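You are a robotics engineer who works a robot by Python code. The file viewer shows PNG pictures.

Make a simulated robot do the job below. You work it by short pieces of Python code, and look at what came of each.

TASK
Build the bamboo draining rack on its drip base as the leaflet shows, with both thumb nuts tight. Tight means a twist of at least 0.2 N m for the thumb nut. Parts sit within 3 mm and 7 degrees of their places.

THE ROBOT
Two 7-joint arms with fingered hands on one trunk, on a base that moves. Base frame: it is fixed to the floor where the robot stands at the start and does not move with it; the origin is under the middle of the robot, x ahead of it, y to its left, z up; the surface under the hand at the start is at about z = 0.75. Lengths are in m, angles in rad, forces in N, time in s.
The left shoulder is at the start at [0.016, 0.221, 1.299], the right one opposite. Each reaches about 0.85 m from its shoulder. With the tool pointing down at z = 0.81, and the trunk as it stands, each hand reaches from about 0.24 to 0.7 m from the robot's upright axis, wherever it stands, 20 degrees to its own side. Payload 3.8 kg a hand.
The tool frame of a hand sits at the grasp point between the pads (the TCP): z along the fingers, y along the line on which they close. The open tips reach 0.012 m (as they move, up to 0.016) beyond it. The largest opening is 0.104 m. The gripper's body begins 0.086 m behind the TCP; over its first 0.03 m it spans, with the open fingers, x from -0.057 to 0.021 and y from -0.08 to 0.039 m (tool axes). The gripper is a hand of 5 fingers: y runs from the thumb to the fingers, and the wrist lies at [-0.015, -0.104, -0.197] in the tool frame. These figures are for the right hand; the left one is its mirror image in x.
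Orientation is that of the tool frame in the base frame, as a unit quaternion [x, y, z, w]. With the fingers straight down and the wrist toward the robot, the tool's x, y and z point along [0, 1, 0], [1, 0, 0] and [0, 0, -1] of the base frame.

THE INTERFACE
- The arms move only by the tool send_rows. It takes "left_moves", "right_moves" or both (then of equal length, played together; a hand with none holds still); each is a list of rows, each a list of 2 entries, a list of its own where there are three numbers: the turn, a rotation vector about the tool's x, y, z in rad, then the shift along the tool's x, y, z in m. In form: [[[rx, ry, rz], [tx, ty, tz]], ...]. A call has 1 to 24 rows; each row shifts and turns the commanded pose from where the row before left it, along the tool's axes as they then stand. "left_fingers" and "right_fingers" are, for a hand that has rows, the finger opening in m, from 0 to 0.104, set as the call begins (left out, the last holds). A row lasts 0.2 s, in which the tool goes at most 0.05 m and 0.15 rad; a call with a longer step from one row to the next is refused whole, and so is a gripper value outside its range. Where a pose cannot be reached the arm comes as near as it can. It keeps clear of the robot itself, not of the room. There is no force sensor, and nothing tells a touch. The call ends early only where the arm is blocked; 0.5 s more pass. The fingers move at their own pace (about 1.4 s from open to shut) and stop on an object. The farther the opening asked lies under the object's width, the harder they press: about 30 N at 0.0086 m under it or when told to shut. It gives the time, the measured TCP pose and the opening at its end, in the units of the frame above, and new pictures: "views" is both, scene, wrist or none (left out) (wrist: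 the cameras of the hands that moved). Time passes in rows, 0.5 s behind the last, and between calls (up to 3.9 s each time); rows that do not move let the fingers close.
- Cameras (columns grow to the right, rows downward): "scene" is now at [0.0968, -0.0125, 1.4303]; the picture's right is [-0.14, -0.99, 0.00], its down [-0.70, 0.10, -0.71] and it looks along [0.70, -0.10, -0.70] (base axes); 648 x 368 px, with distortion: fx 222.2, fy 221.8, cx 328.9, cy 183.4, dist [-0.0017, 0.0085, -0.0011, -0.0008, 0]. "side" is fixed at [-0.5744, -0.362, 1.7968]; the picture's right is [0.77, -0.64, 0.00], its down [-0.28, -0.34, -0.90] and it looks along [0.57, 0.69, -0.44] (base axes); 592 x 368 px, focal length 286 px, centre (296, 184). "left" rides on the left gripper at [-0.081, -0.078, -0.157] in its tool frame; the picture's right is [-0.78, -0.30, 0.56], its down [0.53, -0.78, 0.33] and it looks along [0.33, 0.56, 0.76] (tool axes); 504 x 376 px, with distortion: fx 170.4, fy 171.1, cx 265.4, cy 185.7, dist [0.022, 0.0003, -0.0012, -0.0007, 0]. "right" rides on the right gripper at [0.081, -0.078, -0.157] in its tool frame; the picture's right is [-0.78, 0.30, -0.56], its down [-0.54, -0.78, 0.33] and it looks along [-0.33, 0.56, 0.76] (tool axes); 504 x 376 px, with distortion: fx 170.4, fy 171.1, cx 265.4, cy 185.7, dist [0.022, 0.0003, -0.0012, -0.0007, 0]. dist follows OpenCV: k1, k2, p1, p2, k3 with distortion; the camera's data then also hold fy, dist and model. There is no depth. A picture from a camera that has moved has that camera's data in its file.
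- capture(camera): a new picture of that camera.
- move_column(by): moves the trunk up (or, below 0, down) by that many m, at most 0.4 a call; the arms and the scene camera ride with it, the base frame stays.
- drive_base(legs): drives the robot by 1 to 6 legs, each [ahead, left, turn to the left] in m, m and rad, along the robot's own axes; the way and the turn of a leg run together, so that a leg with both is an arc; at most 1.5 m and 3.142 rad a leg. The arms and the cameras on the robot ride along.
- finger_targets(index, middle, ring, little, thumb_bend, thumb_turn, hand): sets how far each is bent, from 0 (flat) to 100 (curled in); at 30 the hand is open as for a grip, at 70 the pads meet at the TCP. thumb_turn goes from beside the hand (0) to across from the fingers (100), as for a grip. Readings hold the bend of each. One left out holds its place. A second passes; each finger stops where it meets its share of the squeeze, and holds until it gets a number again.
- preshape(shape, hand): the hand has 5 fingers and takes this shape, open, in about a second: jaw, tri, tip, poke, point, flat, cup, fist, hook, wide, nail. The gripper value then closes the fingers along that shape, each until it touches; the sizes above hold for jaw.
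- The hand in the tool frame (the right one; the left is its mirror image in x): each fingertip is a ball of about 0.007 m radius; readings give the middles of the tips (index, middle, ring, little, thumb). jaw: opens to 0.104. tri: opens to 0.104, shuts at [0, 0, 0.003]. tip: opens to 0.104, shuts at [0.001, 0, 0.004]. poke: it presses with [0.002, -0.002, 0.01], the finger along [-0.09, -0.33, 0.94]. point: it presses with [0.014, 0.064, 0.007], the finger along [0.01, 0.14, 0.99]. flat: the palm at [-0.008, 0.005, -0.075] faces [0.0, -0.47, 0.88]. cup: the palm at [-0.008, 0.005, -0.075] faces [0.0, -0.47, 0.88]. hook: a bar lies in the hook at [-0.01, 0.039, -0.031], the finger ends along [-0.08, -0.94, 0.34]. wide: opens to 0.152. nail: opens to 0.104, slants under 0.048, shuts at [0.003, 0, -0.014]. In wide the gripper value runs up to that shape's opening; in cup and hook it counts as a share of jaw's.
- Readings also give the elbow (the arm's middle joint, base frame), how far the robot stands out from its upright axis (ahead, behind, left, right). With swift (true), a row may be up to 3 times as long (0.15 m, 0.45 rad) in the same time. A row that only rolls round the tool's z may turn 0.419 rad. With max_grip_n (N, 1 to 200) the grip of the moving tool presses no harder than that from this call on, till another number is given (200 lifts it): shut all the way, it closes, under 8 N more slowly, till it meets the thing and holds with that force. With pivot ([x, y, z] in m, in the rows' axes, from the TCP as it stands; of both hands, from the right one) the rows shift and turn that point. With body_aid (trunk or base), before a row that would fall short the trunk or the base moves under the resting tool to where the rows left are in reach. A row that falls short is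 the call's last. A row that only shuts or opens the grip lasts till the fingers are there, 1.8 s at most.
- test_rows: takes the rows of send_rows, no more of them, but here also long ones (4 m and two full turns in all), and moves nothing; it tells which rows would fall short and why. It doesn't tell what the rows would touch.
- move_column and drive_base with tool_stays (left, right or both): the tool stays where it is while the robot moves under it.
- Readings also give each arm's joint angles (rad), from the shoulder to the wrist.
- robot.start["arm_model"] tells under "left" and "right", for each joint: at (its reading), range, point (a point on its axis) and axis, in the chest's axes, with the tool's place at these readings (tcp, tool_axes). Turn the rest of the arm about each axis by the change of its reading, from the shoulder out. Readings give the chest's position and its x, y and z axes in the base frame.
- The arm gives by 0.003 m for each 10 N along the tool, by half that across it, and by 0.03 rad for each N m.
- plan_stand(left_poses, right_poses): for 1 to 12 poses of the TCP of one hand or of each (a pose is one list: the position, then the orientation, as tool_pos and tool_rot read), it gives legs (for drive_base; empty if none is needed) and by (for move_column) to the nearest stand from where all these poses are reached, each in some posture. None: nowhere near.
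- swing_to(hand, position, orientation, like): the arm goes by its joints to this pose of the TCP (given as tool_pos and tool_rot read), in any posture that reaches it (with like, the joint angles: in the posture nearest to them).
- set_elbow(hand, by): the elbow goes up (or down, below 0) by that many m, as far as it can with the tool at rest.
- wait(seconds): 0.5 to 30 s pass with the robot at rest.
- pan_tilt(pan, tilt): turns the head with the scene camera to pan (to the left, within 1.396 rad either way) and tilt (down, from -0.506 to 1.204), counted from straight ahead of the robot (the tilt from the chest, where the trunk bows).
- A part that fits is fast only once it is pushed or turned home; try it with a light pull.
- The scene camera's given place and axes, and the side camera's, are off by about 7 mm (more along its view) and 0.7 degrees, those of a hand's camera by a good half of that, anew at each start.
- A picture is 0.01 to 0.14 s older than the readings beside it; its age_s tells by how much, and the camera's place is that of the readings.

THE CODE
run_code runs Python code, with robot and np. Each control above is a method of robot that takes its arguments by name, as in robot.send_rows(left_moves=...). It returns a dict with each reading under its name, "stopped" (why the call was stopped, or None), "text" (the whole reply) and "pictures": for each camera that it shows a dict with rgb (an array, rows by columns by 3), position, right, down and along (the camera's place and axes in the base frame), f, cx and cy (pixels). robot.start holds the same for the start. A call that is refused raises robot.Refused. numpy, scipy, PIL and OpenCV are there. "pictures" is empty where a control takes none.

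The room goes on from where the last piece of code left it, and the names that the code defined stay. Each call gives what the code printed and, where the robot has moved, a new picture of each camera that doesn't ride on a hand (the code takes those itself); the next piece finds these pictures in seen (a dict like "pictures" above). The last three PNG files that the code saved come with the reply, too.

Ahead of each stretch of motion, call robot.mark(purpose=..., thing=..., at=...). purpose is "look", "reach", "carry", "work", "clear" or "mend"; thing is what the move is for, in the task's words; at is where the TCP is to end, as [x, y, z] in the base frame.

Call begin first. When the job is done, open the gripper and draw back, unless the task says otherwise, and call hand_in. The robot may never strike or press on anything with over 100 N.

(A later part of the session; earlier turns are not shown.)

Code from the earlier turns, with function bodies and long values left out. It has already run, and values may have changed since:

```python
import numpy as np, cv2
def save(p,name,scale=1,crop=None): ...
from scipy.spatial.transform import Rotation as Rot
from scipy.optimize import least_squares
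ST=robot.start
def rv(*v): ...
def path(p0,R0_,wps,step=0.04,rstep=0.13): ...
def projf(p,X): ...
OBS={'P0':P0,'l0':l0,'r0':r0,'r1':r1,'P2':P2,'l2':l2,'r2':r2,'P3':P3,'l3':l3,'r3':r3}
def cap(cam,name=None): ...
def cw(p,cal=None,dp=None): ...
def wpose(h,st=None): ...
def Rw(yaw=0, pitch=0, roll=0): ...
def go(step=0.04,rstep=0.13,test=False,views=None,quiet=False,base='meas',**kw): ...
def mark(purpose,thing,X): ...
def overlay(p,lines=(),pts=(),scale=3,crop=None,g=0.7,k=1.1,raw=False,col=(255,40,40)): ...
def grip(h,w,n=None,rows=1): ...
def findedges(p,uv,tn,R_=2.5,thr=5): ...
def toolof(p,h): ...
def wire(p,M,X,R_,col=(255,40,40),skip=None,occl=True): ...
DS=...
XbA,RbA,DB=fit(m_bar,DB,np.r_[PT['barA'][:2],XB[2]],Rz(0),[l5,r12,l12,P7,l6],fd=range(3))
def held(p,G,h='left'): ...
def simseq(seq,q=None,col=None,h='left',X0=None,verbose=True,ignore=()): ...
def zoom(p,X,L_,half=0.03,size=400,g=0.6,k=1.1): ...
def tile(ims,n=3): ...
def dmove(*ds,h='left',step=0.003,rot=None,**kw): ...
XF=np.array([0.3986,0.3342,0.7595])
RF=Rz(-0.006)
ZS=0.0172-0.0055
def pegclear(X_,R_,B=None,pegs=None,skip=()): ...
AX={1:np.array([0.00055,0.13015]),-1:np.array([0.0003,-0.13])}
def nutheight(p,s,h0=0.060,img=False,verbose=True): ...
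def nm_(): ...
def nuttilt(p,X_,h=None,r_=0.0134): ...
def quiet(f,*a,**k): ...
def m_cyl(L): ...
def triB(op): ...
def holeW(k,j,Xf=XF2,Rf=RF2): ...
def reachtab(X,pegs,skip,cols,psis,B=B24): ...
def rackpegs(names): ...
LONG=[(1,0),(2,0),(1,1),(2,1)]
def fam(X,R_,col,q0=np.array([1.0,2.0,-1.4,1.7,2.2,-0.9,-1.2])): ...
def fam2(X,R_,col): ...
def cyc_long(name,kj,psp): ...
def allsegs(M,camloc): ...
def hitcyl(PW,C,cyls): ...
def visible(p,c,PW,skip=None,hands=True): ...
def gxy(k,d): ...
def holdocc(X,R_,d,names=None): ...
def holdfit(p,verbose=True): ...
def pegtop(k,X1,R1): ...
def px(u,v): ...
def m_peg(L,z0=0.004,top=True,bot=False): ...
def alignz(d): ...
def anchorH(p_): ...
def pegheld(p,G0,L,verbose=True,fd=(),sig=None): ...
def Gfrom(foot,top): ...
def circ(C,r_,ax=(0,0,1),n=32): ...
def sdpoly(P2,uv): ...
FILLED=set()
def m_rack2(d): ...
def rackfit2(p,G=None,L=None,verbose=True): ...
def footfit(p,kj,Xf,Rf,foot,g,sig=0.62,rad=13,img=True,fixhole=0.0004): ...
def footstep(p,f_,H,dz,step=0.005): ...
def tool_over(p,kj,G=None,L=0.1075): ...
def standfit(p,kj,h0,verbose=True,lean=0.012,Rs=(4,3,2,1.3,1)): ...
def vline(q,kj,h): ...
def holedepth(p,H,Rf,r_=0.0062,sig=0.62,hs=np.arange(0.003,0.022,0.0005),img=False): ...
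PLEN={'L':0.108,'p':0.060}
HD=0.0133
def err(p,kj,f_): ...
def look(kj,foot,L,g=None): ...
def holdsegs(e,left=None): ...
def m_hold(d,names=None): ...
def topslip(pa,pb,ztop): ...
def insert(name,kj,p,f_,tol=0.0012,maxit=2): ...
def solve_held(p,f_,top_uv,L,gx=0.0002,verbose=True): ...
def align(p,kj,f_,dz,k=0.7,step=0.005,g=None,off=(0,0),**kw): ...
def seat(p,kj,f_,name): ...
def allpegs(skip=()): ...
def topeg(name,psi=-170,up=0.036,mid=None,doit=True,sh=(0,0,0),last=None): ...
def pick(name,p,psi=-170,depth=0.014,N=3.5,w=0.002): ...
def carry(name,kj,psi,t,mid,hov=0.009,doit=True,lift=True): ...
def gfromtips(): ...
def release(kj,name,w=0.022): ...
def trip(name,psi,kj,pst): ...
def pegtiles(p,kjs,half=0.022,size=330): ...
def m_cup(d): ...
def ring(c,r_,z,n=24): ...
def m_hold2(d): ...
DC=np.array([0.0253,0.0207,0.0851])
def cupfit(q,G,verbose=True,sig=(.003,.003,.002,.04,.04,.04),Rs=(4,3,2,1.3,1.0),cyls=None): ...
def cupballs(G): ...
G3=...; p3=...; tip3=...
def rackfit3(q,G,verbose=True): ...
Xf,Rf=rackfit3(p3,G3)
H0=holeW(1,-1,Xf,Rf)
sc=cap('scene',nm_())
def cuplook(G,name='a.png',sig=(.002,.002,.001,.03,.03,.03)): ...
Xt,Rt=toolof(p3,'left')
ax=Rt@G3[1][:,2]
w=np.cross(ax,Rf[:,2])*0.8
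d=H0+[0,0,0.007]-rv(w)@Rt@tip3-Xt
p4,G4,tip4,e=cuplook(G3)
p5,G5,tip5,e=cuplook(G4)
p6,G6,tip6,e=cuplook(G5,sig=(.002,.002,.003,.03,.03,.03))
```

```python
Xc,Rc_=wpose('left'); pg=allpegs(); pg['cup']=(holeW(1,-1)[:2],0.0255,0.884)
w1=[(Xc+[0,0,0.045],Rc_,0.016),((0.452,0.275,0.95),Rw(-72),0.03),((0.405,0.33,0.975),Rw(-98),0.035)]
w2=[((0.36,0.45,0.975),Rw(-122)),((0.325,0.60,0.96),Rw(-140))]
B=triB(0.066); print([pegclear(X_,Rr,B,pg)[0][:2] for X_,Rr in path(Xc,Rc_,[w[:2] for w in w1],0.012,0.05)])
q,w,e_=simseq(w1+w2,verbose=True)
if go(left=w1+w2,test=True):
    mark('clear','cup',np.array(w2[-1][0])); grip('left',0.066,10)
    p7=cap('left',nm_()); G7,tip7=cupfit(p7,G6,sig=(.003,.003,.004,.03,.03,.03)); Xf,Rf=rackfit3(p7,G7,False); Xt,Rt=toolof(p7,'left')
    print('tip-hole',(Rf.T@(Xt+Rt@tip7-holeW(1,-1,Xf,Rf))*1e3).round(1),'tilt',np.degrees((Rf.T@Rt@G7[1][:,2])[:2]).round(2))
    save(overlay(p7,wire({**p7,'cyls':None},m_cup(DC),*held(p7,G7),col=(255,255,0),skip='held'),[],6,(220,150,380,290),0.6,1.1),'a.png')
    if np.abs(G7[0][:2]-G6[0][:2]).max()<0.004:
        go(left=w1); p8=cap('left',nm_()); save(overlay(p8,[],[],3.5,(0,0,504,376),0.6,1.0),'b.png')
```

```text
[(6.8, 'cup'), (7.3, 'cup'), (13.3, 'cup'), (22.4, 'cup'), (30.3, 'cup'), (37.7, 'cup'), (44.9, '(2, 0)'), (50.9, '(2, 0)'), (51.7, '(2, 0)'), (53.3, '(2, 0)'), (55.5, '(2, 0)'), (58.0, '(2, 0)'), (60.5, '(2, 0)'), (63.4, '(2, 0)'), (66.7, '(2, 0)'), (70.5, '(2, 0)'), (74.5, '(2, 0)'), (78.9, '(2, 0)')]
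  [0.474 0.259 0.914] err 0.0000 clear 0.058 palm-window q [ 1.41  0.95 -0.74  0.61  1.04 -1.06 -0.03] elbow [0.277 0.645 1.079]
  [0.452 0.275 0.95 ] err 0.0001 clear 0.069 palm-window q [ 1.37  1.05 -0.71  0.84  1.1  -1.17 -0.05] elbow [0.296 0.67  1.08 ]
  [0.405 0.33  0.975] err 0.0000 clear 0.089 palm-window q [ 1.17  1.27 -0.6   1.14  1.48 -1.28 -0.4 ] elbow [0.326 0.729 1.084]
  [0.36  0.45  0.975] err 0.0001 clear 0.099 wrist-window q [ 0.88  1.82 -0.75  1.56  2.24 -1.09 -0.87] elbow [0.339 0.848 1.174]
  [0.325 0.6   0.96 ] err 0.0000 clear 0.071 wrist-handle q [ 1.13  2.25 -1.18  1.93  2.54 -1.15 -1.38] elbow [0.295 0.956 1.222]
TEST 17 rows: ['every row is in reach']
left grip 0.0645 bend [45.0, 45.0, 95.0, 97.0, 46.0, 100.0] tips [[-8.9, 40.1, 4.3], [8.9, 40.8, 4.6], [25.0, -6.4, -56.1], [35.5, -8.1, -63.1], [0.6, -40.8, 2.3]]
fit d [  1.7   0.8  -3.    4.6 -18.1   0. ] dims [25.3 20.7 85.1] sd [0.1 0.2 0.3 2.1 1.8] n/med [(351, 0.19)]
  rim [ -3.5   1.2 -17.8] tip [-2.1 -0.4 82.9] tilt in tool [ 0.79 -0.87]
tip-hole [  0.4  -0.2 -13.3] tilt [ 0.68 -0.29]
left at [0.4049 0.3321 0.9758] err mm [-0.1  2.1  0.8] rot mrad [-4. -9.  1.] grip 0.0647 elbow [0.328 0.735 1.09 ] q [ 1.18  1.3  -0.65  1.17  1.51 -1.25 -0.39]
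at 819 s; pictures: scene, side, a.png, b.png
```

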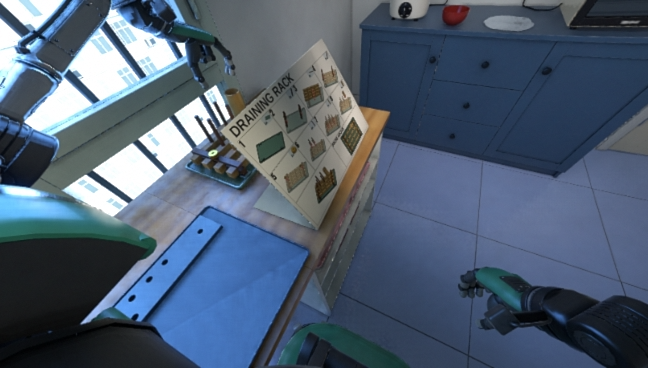

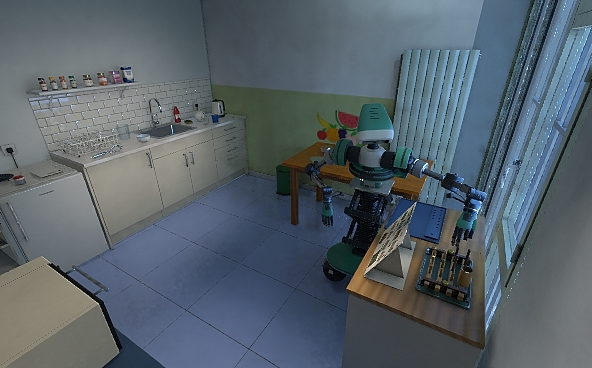

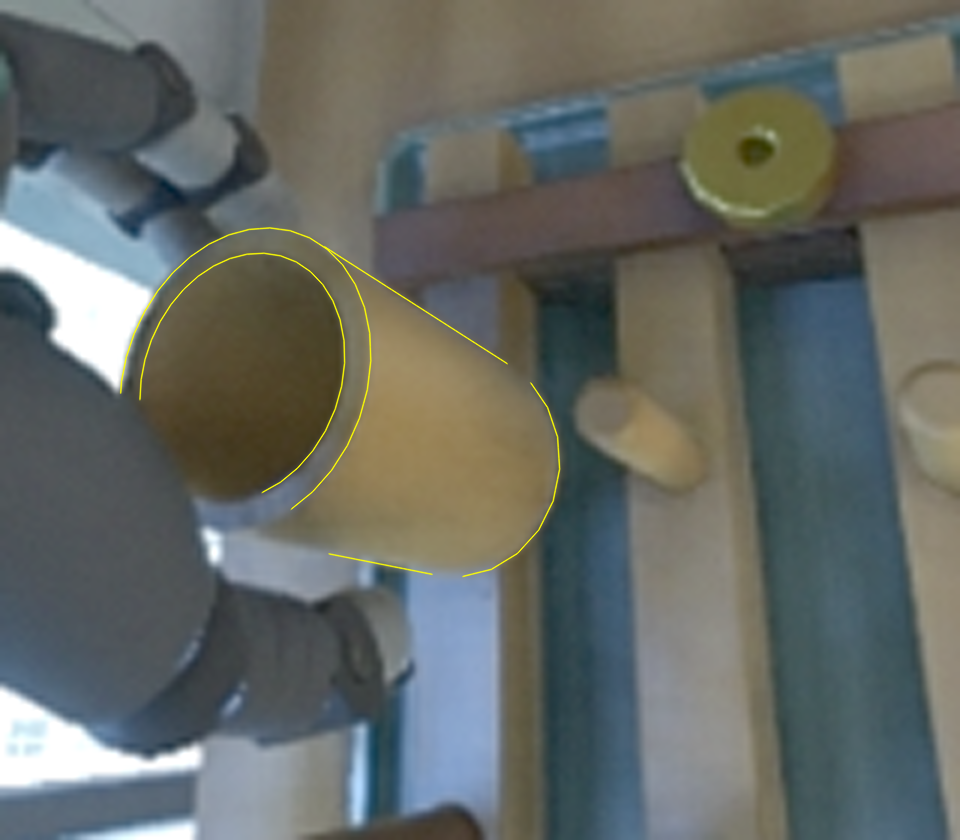

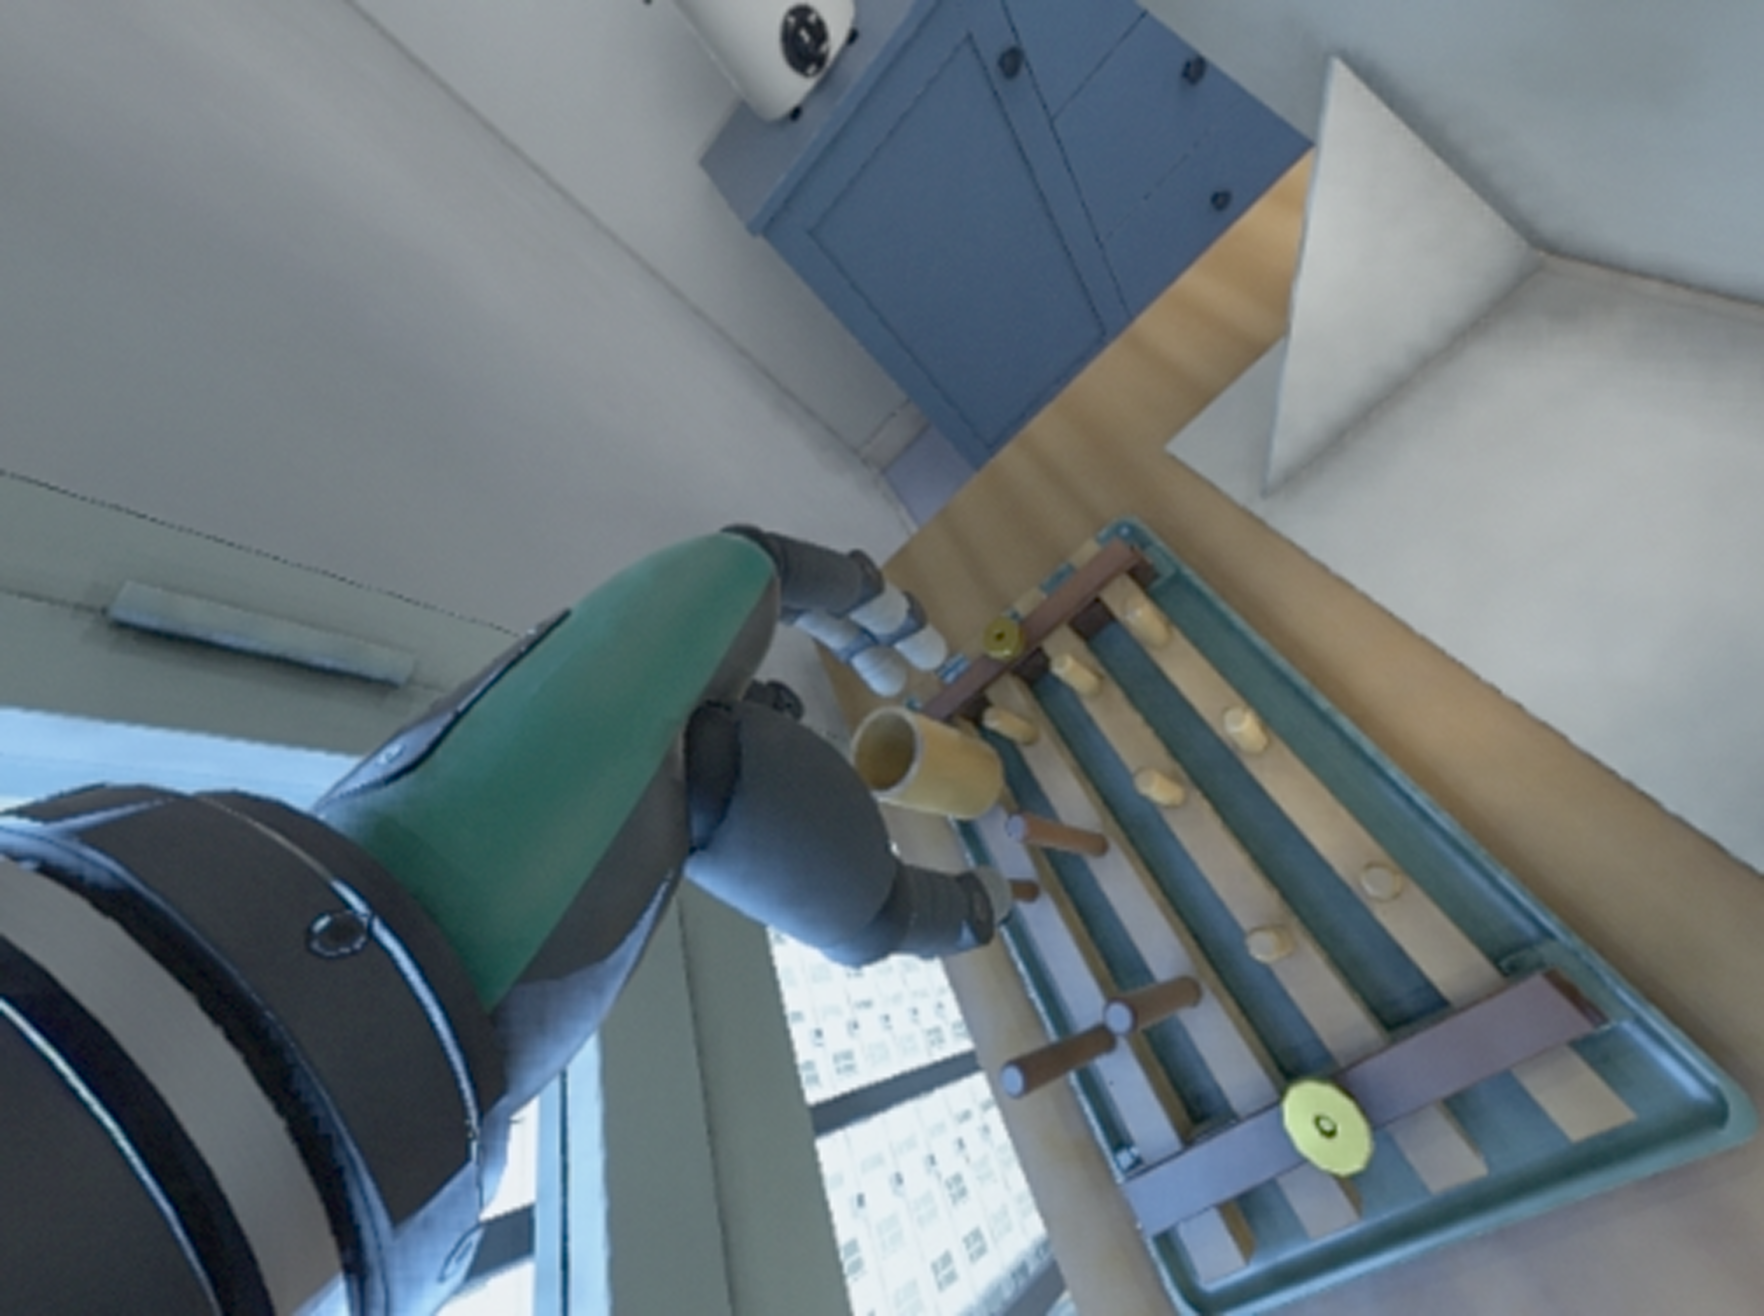

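```python
Xf,Rf=rackfit3(p8,None); print('rack vs earlier',((Xf-XF)*1e3).round(1),(Rot.from_matrix(Rf@RF.T).as_rotvec()*1e3).round(1))
pics=[p3,p4,p5,p6,p7,p8]
def pegfit(kj,pics):
    hh=(PLEN['L'] if kj in LONG else PLEN['p'])-HD; x=np.array([0,0,hh]); used=[]
    def pts(q,x):
        Xf,Rf=q['rf']; H0=holeW(*kj,Xf,Rf); top=H0+Rf@x; c=cw(q); ax=(top-H0)/np.linalg.norm(top-H0); v=c['position']-top; v-=ax*(v@ax); v/=np.linalg.norm(v); s=np.cross(ax,v)
        a=np.radians(np.linspace(-80,80,15)); P1=top-ax*0.0012+0.006*(-np.cos(a)[:,None]*v+np.sin(a)[:,None]*s); T1=np.sin(a)[:,None]*v+np.cos(a)[:,None]*s
        a=np.radians(np.linspace(-70,70,11)); P2=top+0.0046*(np.cos(a)[:,None]*v+np.sin(a)[:,None]*s); T2=-np.sin(a)[:,None]*v+np.cos(a)[:,None]*s
        k=np.linspace(0.004,0.025,8); P3=np.vstack([top-ax*k[:,None]+sg*0.006*s for sg in(1,-1)]); T3=np.tile(ax,(16,1))
        return np.vstack([P1,P2,P3]),np.vstack([T1,T2,T3])
    for R_ in (2.5,1.5,1.2):
        D=[]
        for q in pics:
            c=cw(q); P_,T_=pts(q,x); uv=projf(c,P_); ok=visible({**q,'cyls':[cy for cy in q['cyls'] if np.linalg.norm(cy[0][:2]-holeW(*kj)[:2])>0.01]},c,P_,'rack')
            if ok.sum()<20: continue
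            tn=projf(c,P_+T_*1e-4)-uv; tn/=np.linalg.norm(tn,axis=1,keepdims=True); e,nn,b,g=findedges(q,uv,tn,R_,thr=3); D.append((q,c,e,nn,np.clip(b/15,0.2,1)*(g&ok)))
        if not D: return None
        f=lambda y:np.concatenate([((projf(c,pts(q,y)[0])-e)*nn).sum(1)*w/0.4 for q,c,e,nn,w in D]+[y[:2]/(hh*0.02),[(y[2]-hh)/0.01]])
        s=least_squares(f,x,loss='soft_l1',x_scale=1e-3); x=s.x
    return x,np.sqrt(np.diag(np.linalg.inv(s.jac.T@s.jac))),len(D),hh
extra=[q for q in [OBS[k] for k in list(OBS)[-24:]] if q['cam']=='left' and 'rf' in q and not any(q is z for z in pics)][-1:]
for kj in sorted(FILLED):
    r_=pegfit(kj,pics+extra); print(kj,None if r_ is None else ((r_[0]*1e3).round(1),'sd',(r_[1]*1e3).round(1),r_[2],'nominal',round(r_[3]*1e3,1)))
save(tile(pegtiles(p8,sorted(FILLED),0.024,330),5),'a.png')
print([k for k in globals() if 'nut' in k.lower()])
```

```text
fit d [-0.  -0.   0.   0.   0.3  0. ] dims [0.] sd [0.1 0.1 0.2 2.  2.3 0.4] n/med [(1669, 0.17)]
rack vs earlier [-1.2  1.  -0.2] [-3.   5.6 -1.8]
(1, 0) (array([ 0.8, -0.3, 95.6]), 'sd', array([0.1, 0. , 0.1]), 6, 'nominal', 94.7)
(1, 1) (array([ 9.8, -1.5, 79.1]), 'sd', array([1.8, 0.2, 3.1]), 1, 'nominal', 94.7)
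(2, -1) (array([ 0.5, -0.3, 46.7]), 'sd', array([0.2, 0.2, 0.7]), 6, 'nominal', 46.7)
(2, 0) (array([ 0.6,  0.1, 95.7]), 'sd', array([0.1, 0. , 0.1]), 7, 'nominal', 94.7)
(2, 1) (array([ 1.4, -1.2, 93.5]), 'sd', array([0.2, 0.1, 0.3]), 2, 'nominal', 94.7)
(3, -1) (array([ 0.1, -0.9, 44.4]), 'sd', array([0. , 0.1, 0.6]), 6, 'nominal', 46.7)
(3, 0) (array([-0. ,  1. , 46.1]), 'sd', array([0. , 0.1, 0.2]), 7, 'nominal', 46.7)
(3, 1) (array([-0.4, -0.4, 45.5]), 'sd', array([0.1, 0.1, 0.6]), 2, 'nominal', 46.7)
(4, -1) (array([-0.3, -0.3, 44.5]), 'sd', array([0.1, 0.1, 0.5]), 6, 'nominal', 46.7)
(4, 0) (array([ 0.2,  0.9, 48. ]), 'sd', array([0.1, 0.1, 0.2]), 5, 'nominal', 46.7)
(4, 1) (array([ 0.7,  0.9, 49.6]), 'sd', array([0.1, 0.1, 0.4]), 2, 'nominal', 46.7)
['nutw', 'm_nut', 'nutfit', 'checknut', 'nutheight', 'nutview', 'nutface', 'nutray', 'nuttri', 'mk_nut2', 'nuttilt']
at 819 s; pictures: a.png
```

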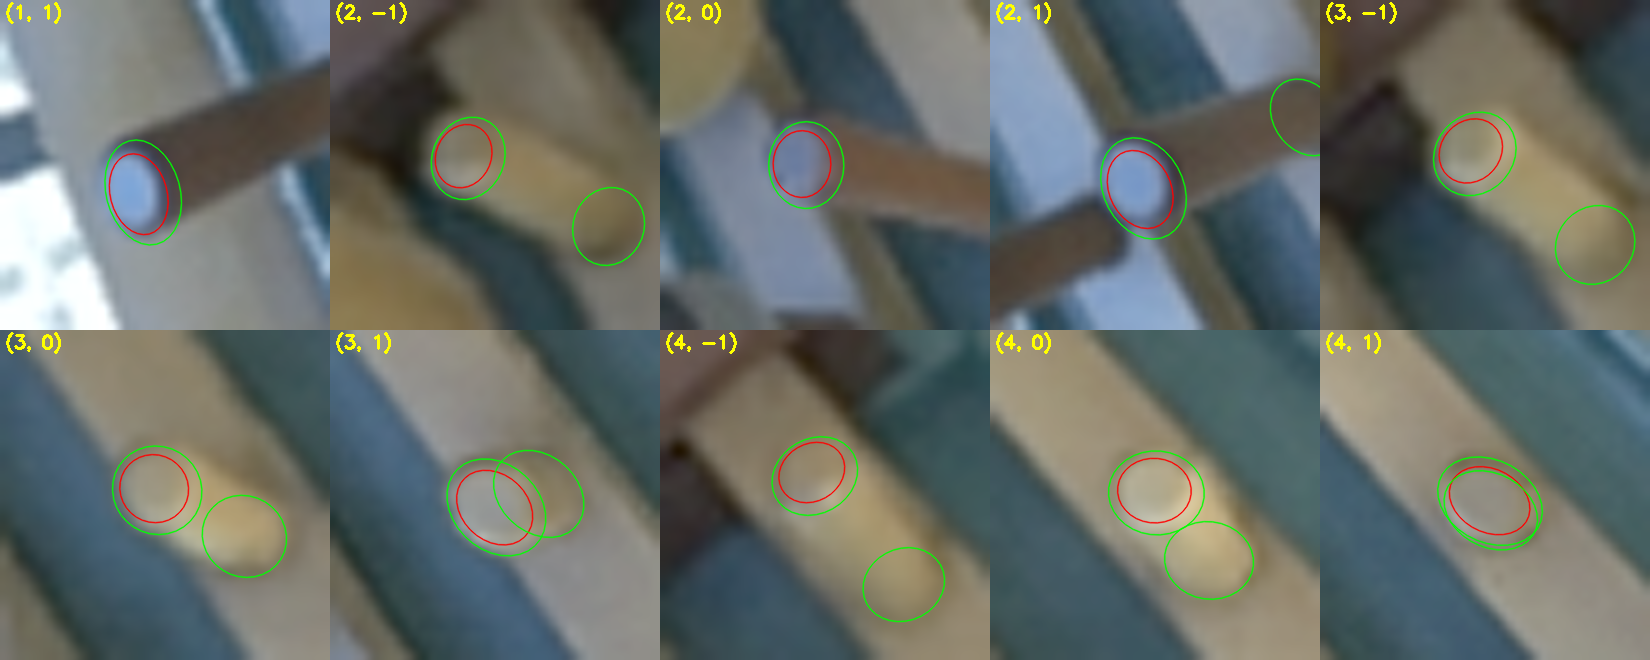

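```python
keys=[k for k in OBS if OBS[k]['cam']=='left' and 'rf' in OBS[k]]
for kj in [(4,1),(4,0),(1,1)]:
    o=[]
    for k in keys:
        q=OBS[k]; c=cw(q); top=holeW(*kj)+[0,0,0.0467 if kj not in LONG else 0.0947]; v=c['position']-top; ang=np.degrees(np.arctan2(np.hypot(*v[:2]),v[2]))
        if ang>18 and visible({**q,'cyls':None},c,np.array([top]),'rack')[0]: o.append((k,int(ang)))
    print(kj,o[-14:])
```

```text
(4, 1) [('l226', 36), ('l227', 37), ('l228', 37), ('l229', 38), ('l230', 40), ('l236', 34), ('l238', 36), ('l239', 38), ('l240', 32), ('l261', 19), ('l262', 20), ('l263', 21), ('l264', 23), ('l265', 23)]
(4, 0) [('l210', 28), ('l211', 27), ('l212', 27), ('l213', 29), ('l214', 30), ('l219', 35), ('l220', 34), ('l221', 36), ('l222', 38), ('l261', 35), ('l262', 36), ('l263', 38), ('l264', 40), ('l265', 40)]
(1, 1) [('l191', 35), ('l192', 35), ('l193', 37), ('l194', 39), ('l226', 50), ('l227', 53), ('l228', 53), ('l229', 54), ('l230', 57), ('l235', 61), ('l236', 63), ('l237', 63), ('l240', 59), ('l276', 30)]
at 819 s; pictures: none, as the robot has not moved
```

```python
ims=[]
for k in ('l236','l239','l240','l265'):
    t_=pegtiles(OBS[k],[(4,1)],0.024,400)
    if t_: cv2.putText(t_[0],k,(5,390),0,0.6,(255,255,0),2); ims.append(t_[0])
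print(AX,ZS,DS,DB)
for q,s in ((p8,list(AX)[0] if isinstance(AX,dict) else 0),(p8,list(AX)[1] if isinstance(AX,dict) else 1)):
    Xf,Rf=q['rf']; C=Xf+Rf@np.r_[AX[s],ZS+DS[2]+DB[2]+0.008]; print(s,C)
for s in (list(AX) if isinstance(AX,dict) else (0,1)):
    for q in (p8,p7,OBS['l265']):
        Xf,Rf=q['rf']; C=Xf+Rf@np.r_[AX[s],0]; C[2]=0.818+Xf[2]-XF[2]
        if visible({**q,'cyls':None},cw(q),np.array([C]),'rack')[0]:
            ims.append(zoom(q,C,[circ(C,0.0135),circ(C,0.003)],0.024,400))
            try: nutheight(dict(q),s,h0=C[2]-Xf[2])
            except Exception as ex: print(ex)
save(tile(ims,4),'a.png')
```

```text
{1: array([0.0006, 0.1301]), -1: array([ 0.0005, -0.1293])} 0.0117 [0.3197 0.0207 0.0239 0.0192 0.0057 0.2605] [0.1843 0.0182 0.0078]
1 [0.3992 0.4655 0.8103]
-1 [0.3972 0.2061 0.8111]
nut top over bar seat 12.7 mm (side resid 0.0) TCP off nut top [   4.4 -131.4  160.6]
nut top over bar seat 12.7 mm (side resid 0.4) TCP off nut top [ -24.  -130.    12.7]
nut top over bar seat 16.4 mm (side resid 0.9) TCP off nut top [  6.5 128.  156.2]
nut top over bar seat 17.1 mm (side resid 0.2) TCP off nut top [75.6 55.2 45.2]
at 819 s; pictures: a.png
```

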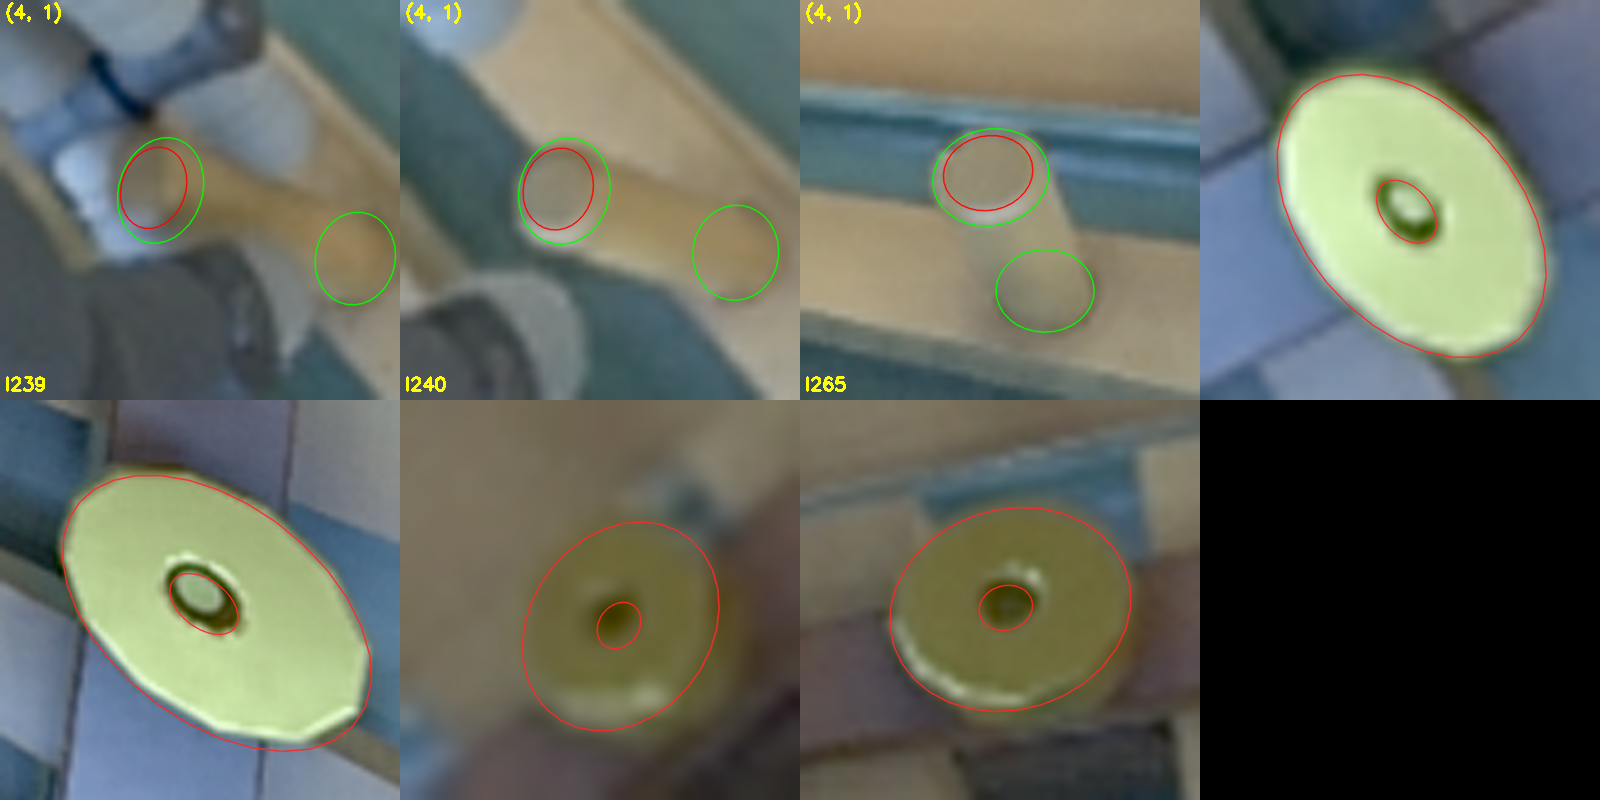

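```python
def nutmulti(s,keys,r_=0.0135):
    x=np.r_[AX[s],0.818-XF[2],r_]; a=np.linspace(0,2*np.pi,36,endpoint=False); U=np.c_[np.cos(a),np.sin(a),0*a]; T_=np.c_[-np.sin(a),np.cos(a),0*a]
    def pts(q,x): Xf,Rf=q['rf']; return Xf+(x[:3]+U*x[3])@Rf.T
    for R_ in (3,2,1.3):
        D=[]
        for k in keys:
            q=OBS[k]; c=cw(q); P_=pts(q,x); uv=projf(c,P_); v=c['position']-P_.mean(0)
            ok=visible({**q,'cyls':[(holeW(*kj),holeW(*kj)+[0,0,0.095 if kj in LONG else 0.047],0.008) for kj in FILLED]},c,P_,'rack')&((U[:,:2]@v[:2])/np.linalg.norm(v[:2])<0.15)
            if ok.sum()<15: continue
            tn=projf(c,P_+T_*1e-4)-uv; tn/=np.linalg.norm(tn,axis=1,keepdims=True); e,nn,b,g=findedges(q,uv,tn,R_,thr=4); D.append((q,c,e,nn,np.clip(b/15,0.2,1)*(g&ok),k,v))
        f=lambda y:np.concatenate([((projf(c,pts(q,y))-e)*nn).sum(1)*w/0.4 for q,c,e,nn,w,_,_ in D])
        s_=least_squares(f,x,loss='soft_l1',x_scale=1e-3); x=s_.x
    return x,D
print(XF)
keys=[k for k in OBS if OBS[k]['cam']=='left' and 'rf' in OBS[k] and k[1:].isdigit() and int(k[1:])>=165]
ND={}
for s in (1,-1):
    x,D=nutmulti(s,keys); ND[s]=(x,D); print(s,(x*1e3).round(2),'over bar %.1f'%((x[2]-ZS-DS[2]-DB[2])*1e3),len(D)); print([(d[5],(d[6]*1e3).round().astype(int).tolist()) for d in D][::3])
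```

```text
[0.3986 0.3342 0.7595]
1 [ -0.11 129.94  58.56  13.27] over bar 15.2 35
[('l179', [-57, -52, 229]), ('l182', [-58, -48, 222]), ('l189', [-11, 19, 228]), ('l192', [-14, 15, 225]), ('l199', [-41, 36, 231]), ('l202', [-43, 65, 207]), ('l226', [-21, 55, 189]), ('l229', [-24, 53, 174]), ('l236', [-116, 44, 180]), ('l239', [-117, 45, 163]), ('l262', [-23, -22, 183]), ('l265', [-23, -21, 163])]
-1 [   0.41 -131.1    57.21   13.15] over bar 13.9 39
[('l166', [-26, 177, 229]), ('l169', [-26, 179, 206]), ('l172', [-22, 159, 238]), ('l175', [-28, 180, 215]), ('l181', [-53, 215, 225]), ('l184', [-53, 214, 218]), ('l190', [-11, 275, 226]), ('l193', [-11, 276, 219]), ('l200', [-39, 325, 212]), ('l203', [-42, 326, 201]), ('l245', [-71, 117, 183]), ('l270', [-29, 87, 266]), ('l274', [-26, 94, 205])]
at 819 s; pictures: none, as the robot has not moved
```

```python
if go(left=w2,test=True):
    mark('clear','cup',np.array(w2[-1][0])); go(left=w2)
sc=cap('scene',nm_()); sd=cap('side',nm_())
save(np.hstack([overlay(sc,[],[],8,(170,80,280,195),0.6,1.1),overlay(sd,[],[],8,(385,200,495,315),0.6,1.1)]),'a.png')
s0=robot.start['pictures']['side']; save(np.vstack([cv2.resize(s0['rgb'],None,fx=2,fy=2),cv2.resize(sd['rgb'],None,fx=2,fy=2)]),'b.png')
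```

```text
Traceback (most recent call last):
  File "code314", line 1, in <module>
    if go(left=w2,test=True):
       ~~^^^^^^^^^^^^^^^^^^^
  File "code18", line 7, in go
    ps={h:path(*st[h],kw[h],step,rstep) for h in hs}
          ~~~~^^^^^^^^^^^^^^^^^^^^^^^^^
  File "code5", line 16, in path
    n=max(1,int(np.ceil(max(np.linalg.norm(p1-p0)/s_,ang(R0_,R1)/rstep)-1e-6)))
                                                     ~~~^^^^^^^^
TypeError: 'numpy.float64' object is not callable
at 819 s; pictures: none, as the robot has not moved
```

```python
def ang(A,B): return float(np.linalg.norm(Rot.from_matrix(np.asarray(A).T@np.asarray(B)).as_rotvec()))
print([np.round(x[0],3).tolist() for x in path(*wpose('left'),w2,0.04,0.13)])
if go(left=w2,test=True):
    mark('clear','cup',np.array(w2[-1][0])); go(left=w2)
sc=cap('scene',nm_()); sd=cap('side',nm_())
save(np.hstack([overlay(sc,[],[],8,(170,80,280,195),0.6,1.1),overlay(sd,[],[],8,(385,200,495,315),0.6,1.1)]),'a.png')
s0=robot.start['pictures']['side']; save(np.vstack([cv2.resize(s0['rgb'],None,fx=2,fy=2),cv2.resize(sd['rgb'],None,fx=2,fy=2)]),'b.png')
```

```text
[[0.394, 0.362, 0.976], [0.382, 0.391, 0.975], [0.371, 0.421, 0.975], [0.36, 0.45, 0.975], [0.351, 0.488, 0.971], [0.342, 0.525, 0.968], [0.334, 0.562, 0.964], [0.325, 0.6, 0.96]]
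TEST 8 rows: ['every row is in reach']
left at [0.3235 0.6015 0.9602] err mm [-1.5  1.5  0.2] rot mrad [-6.  9.  3.] grip 0.0647 elbow [0.297 0.963 1.206] q [ 1.23  2.24 -1.23  1.93  2.48 -1.18 -1.34]
at 821 s; pictures: scene, side, a.png, b.png
```

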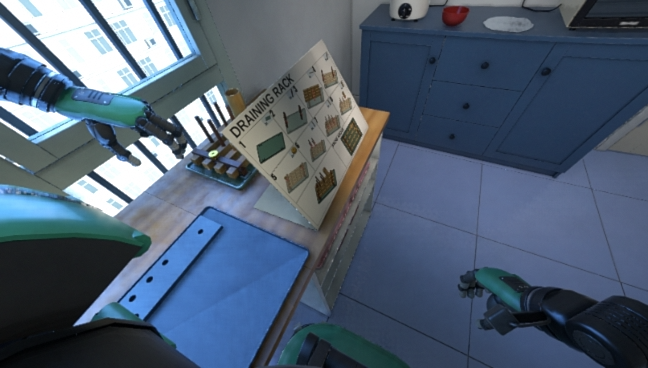

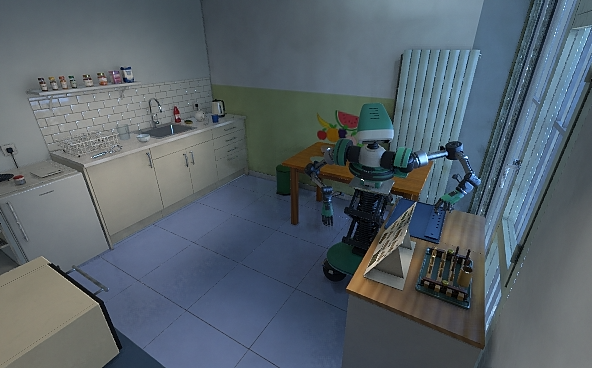

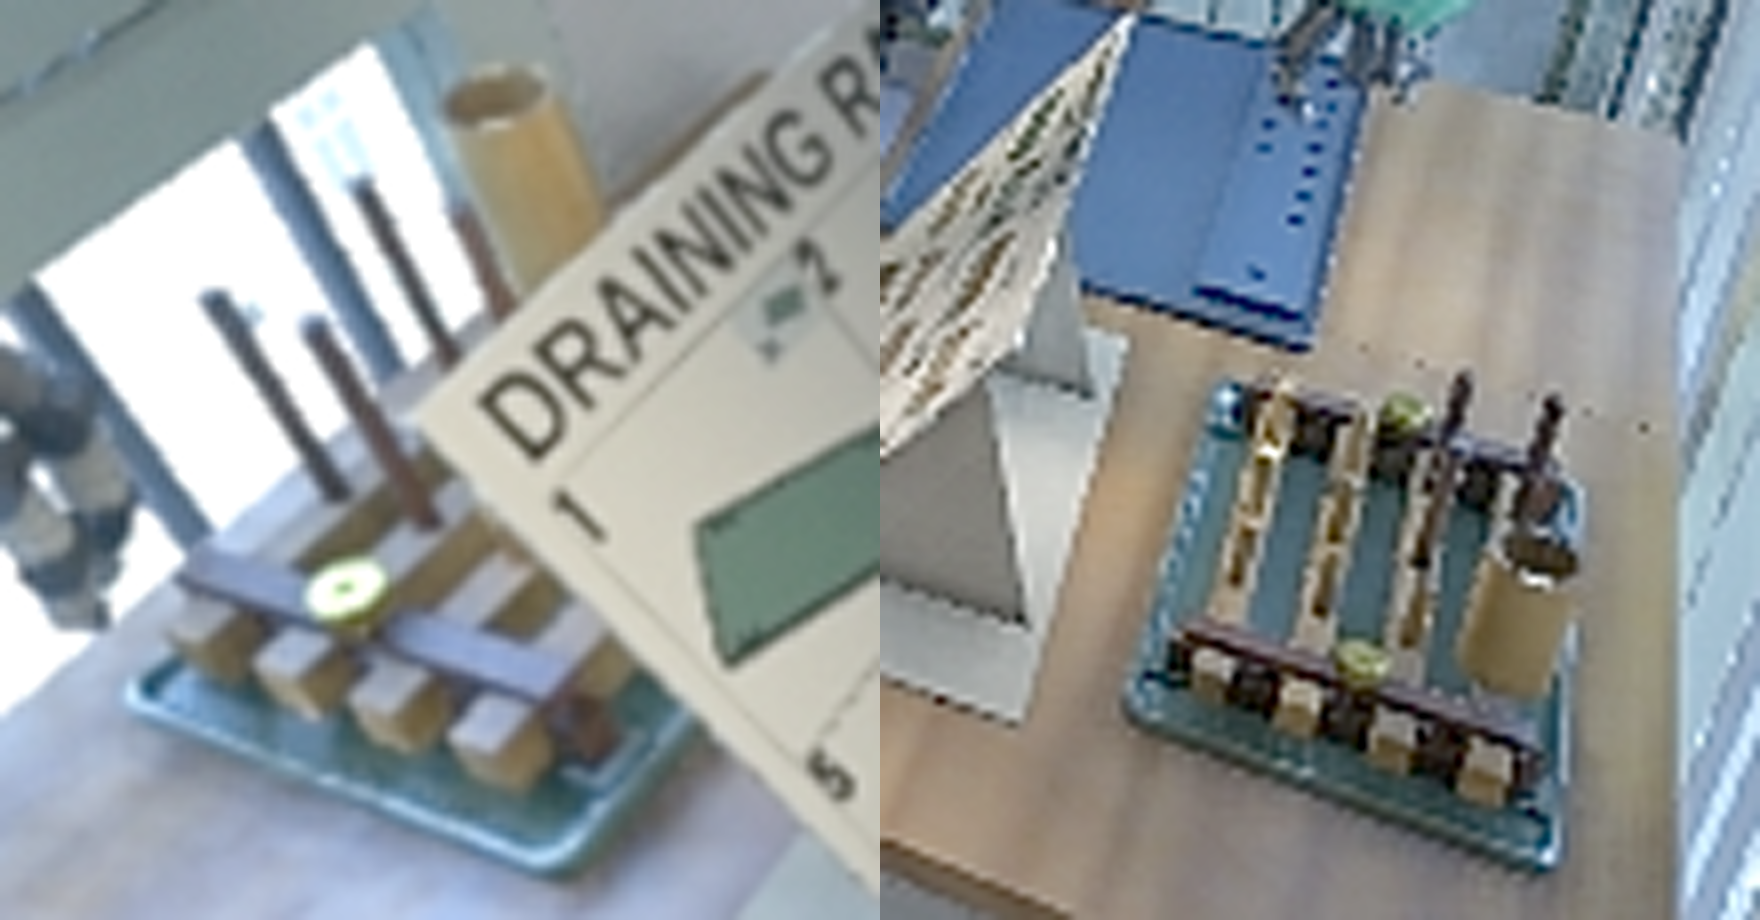

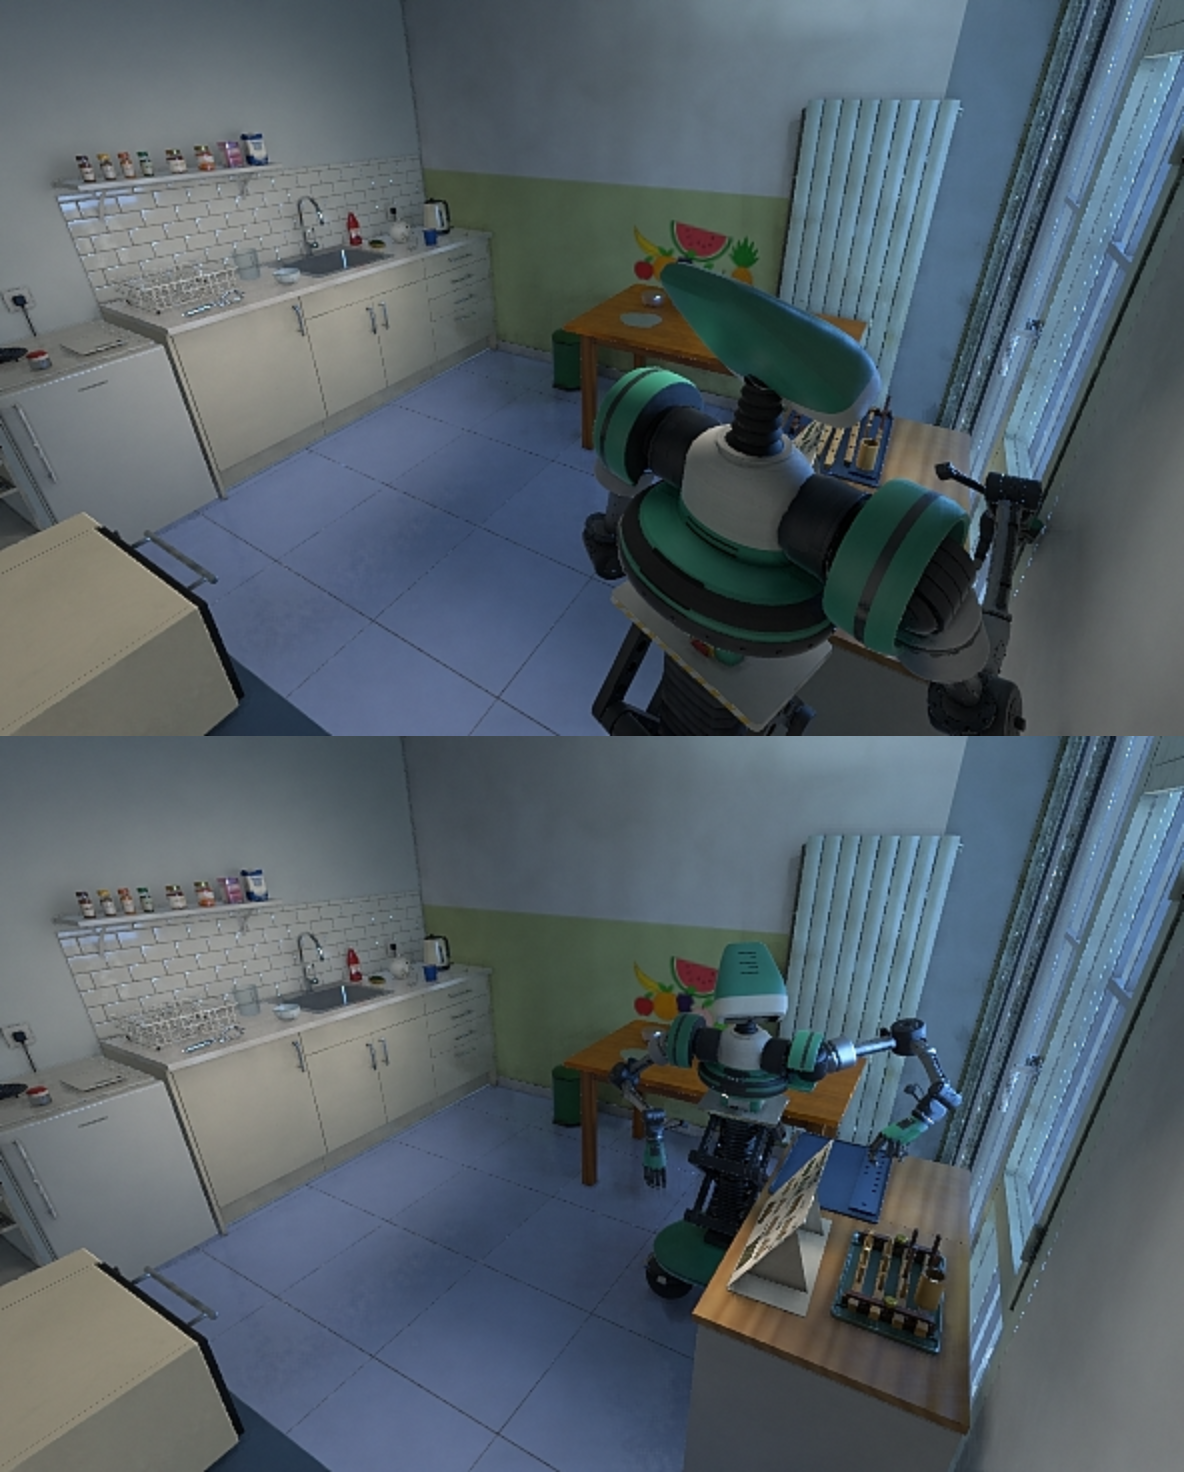

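Request:
hand_in()

```text
Handed in.
```

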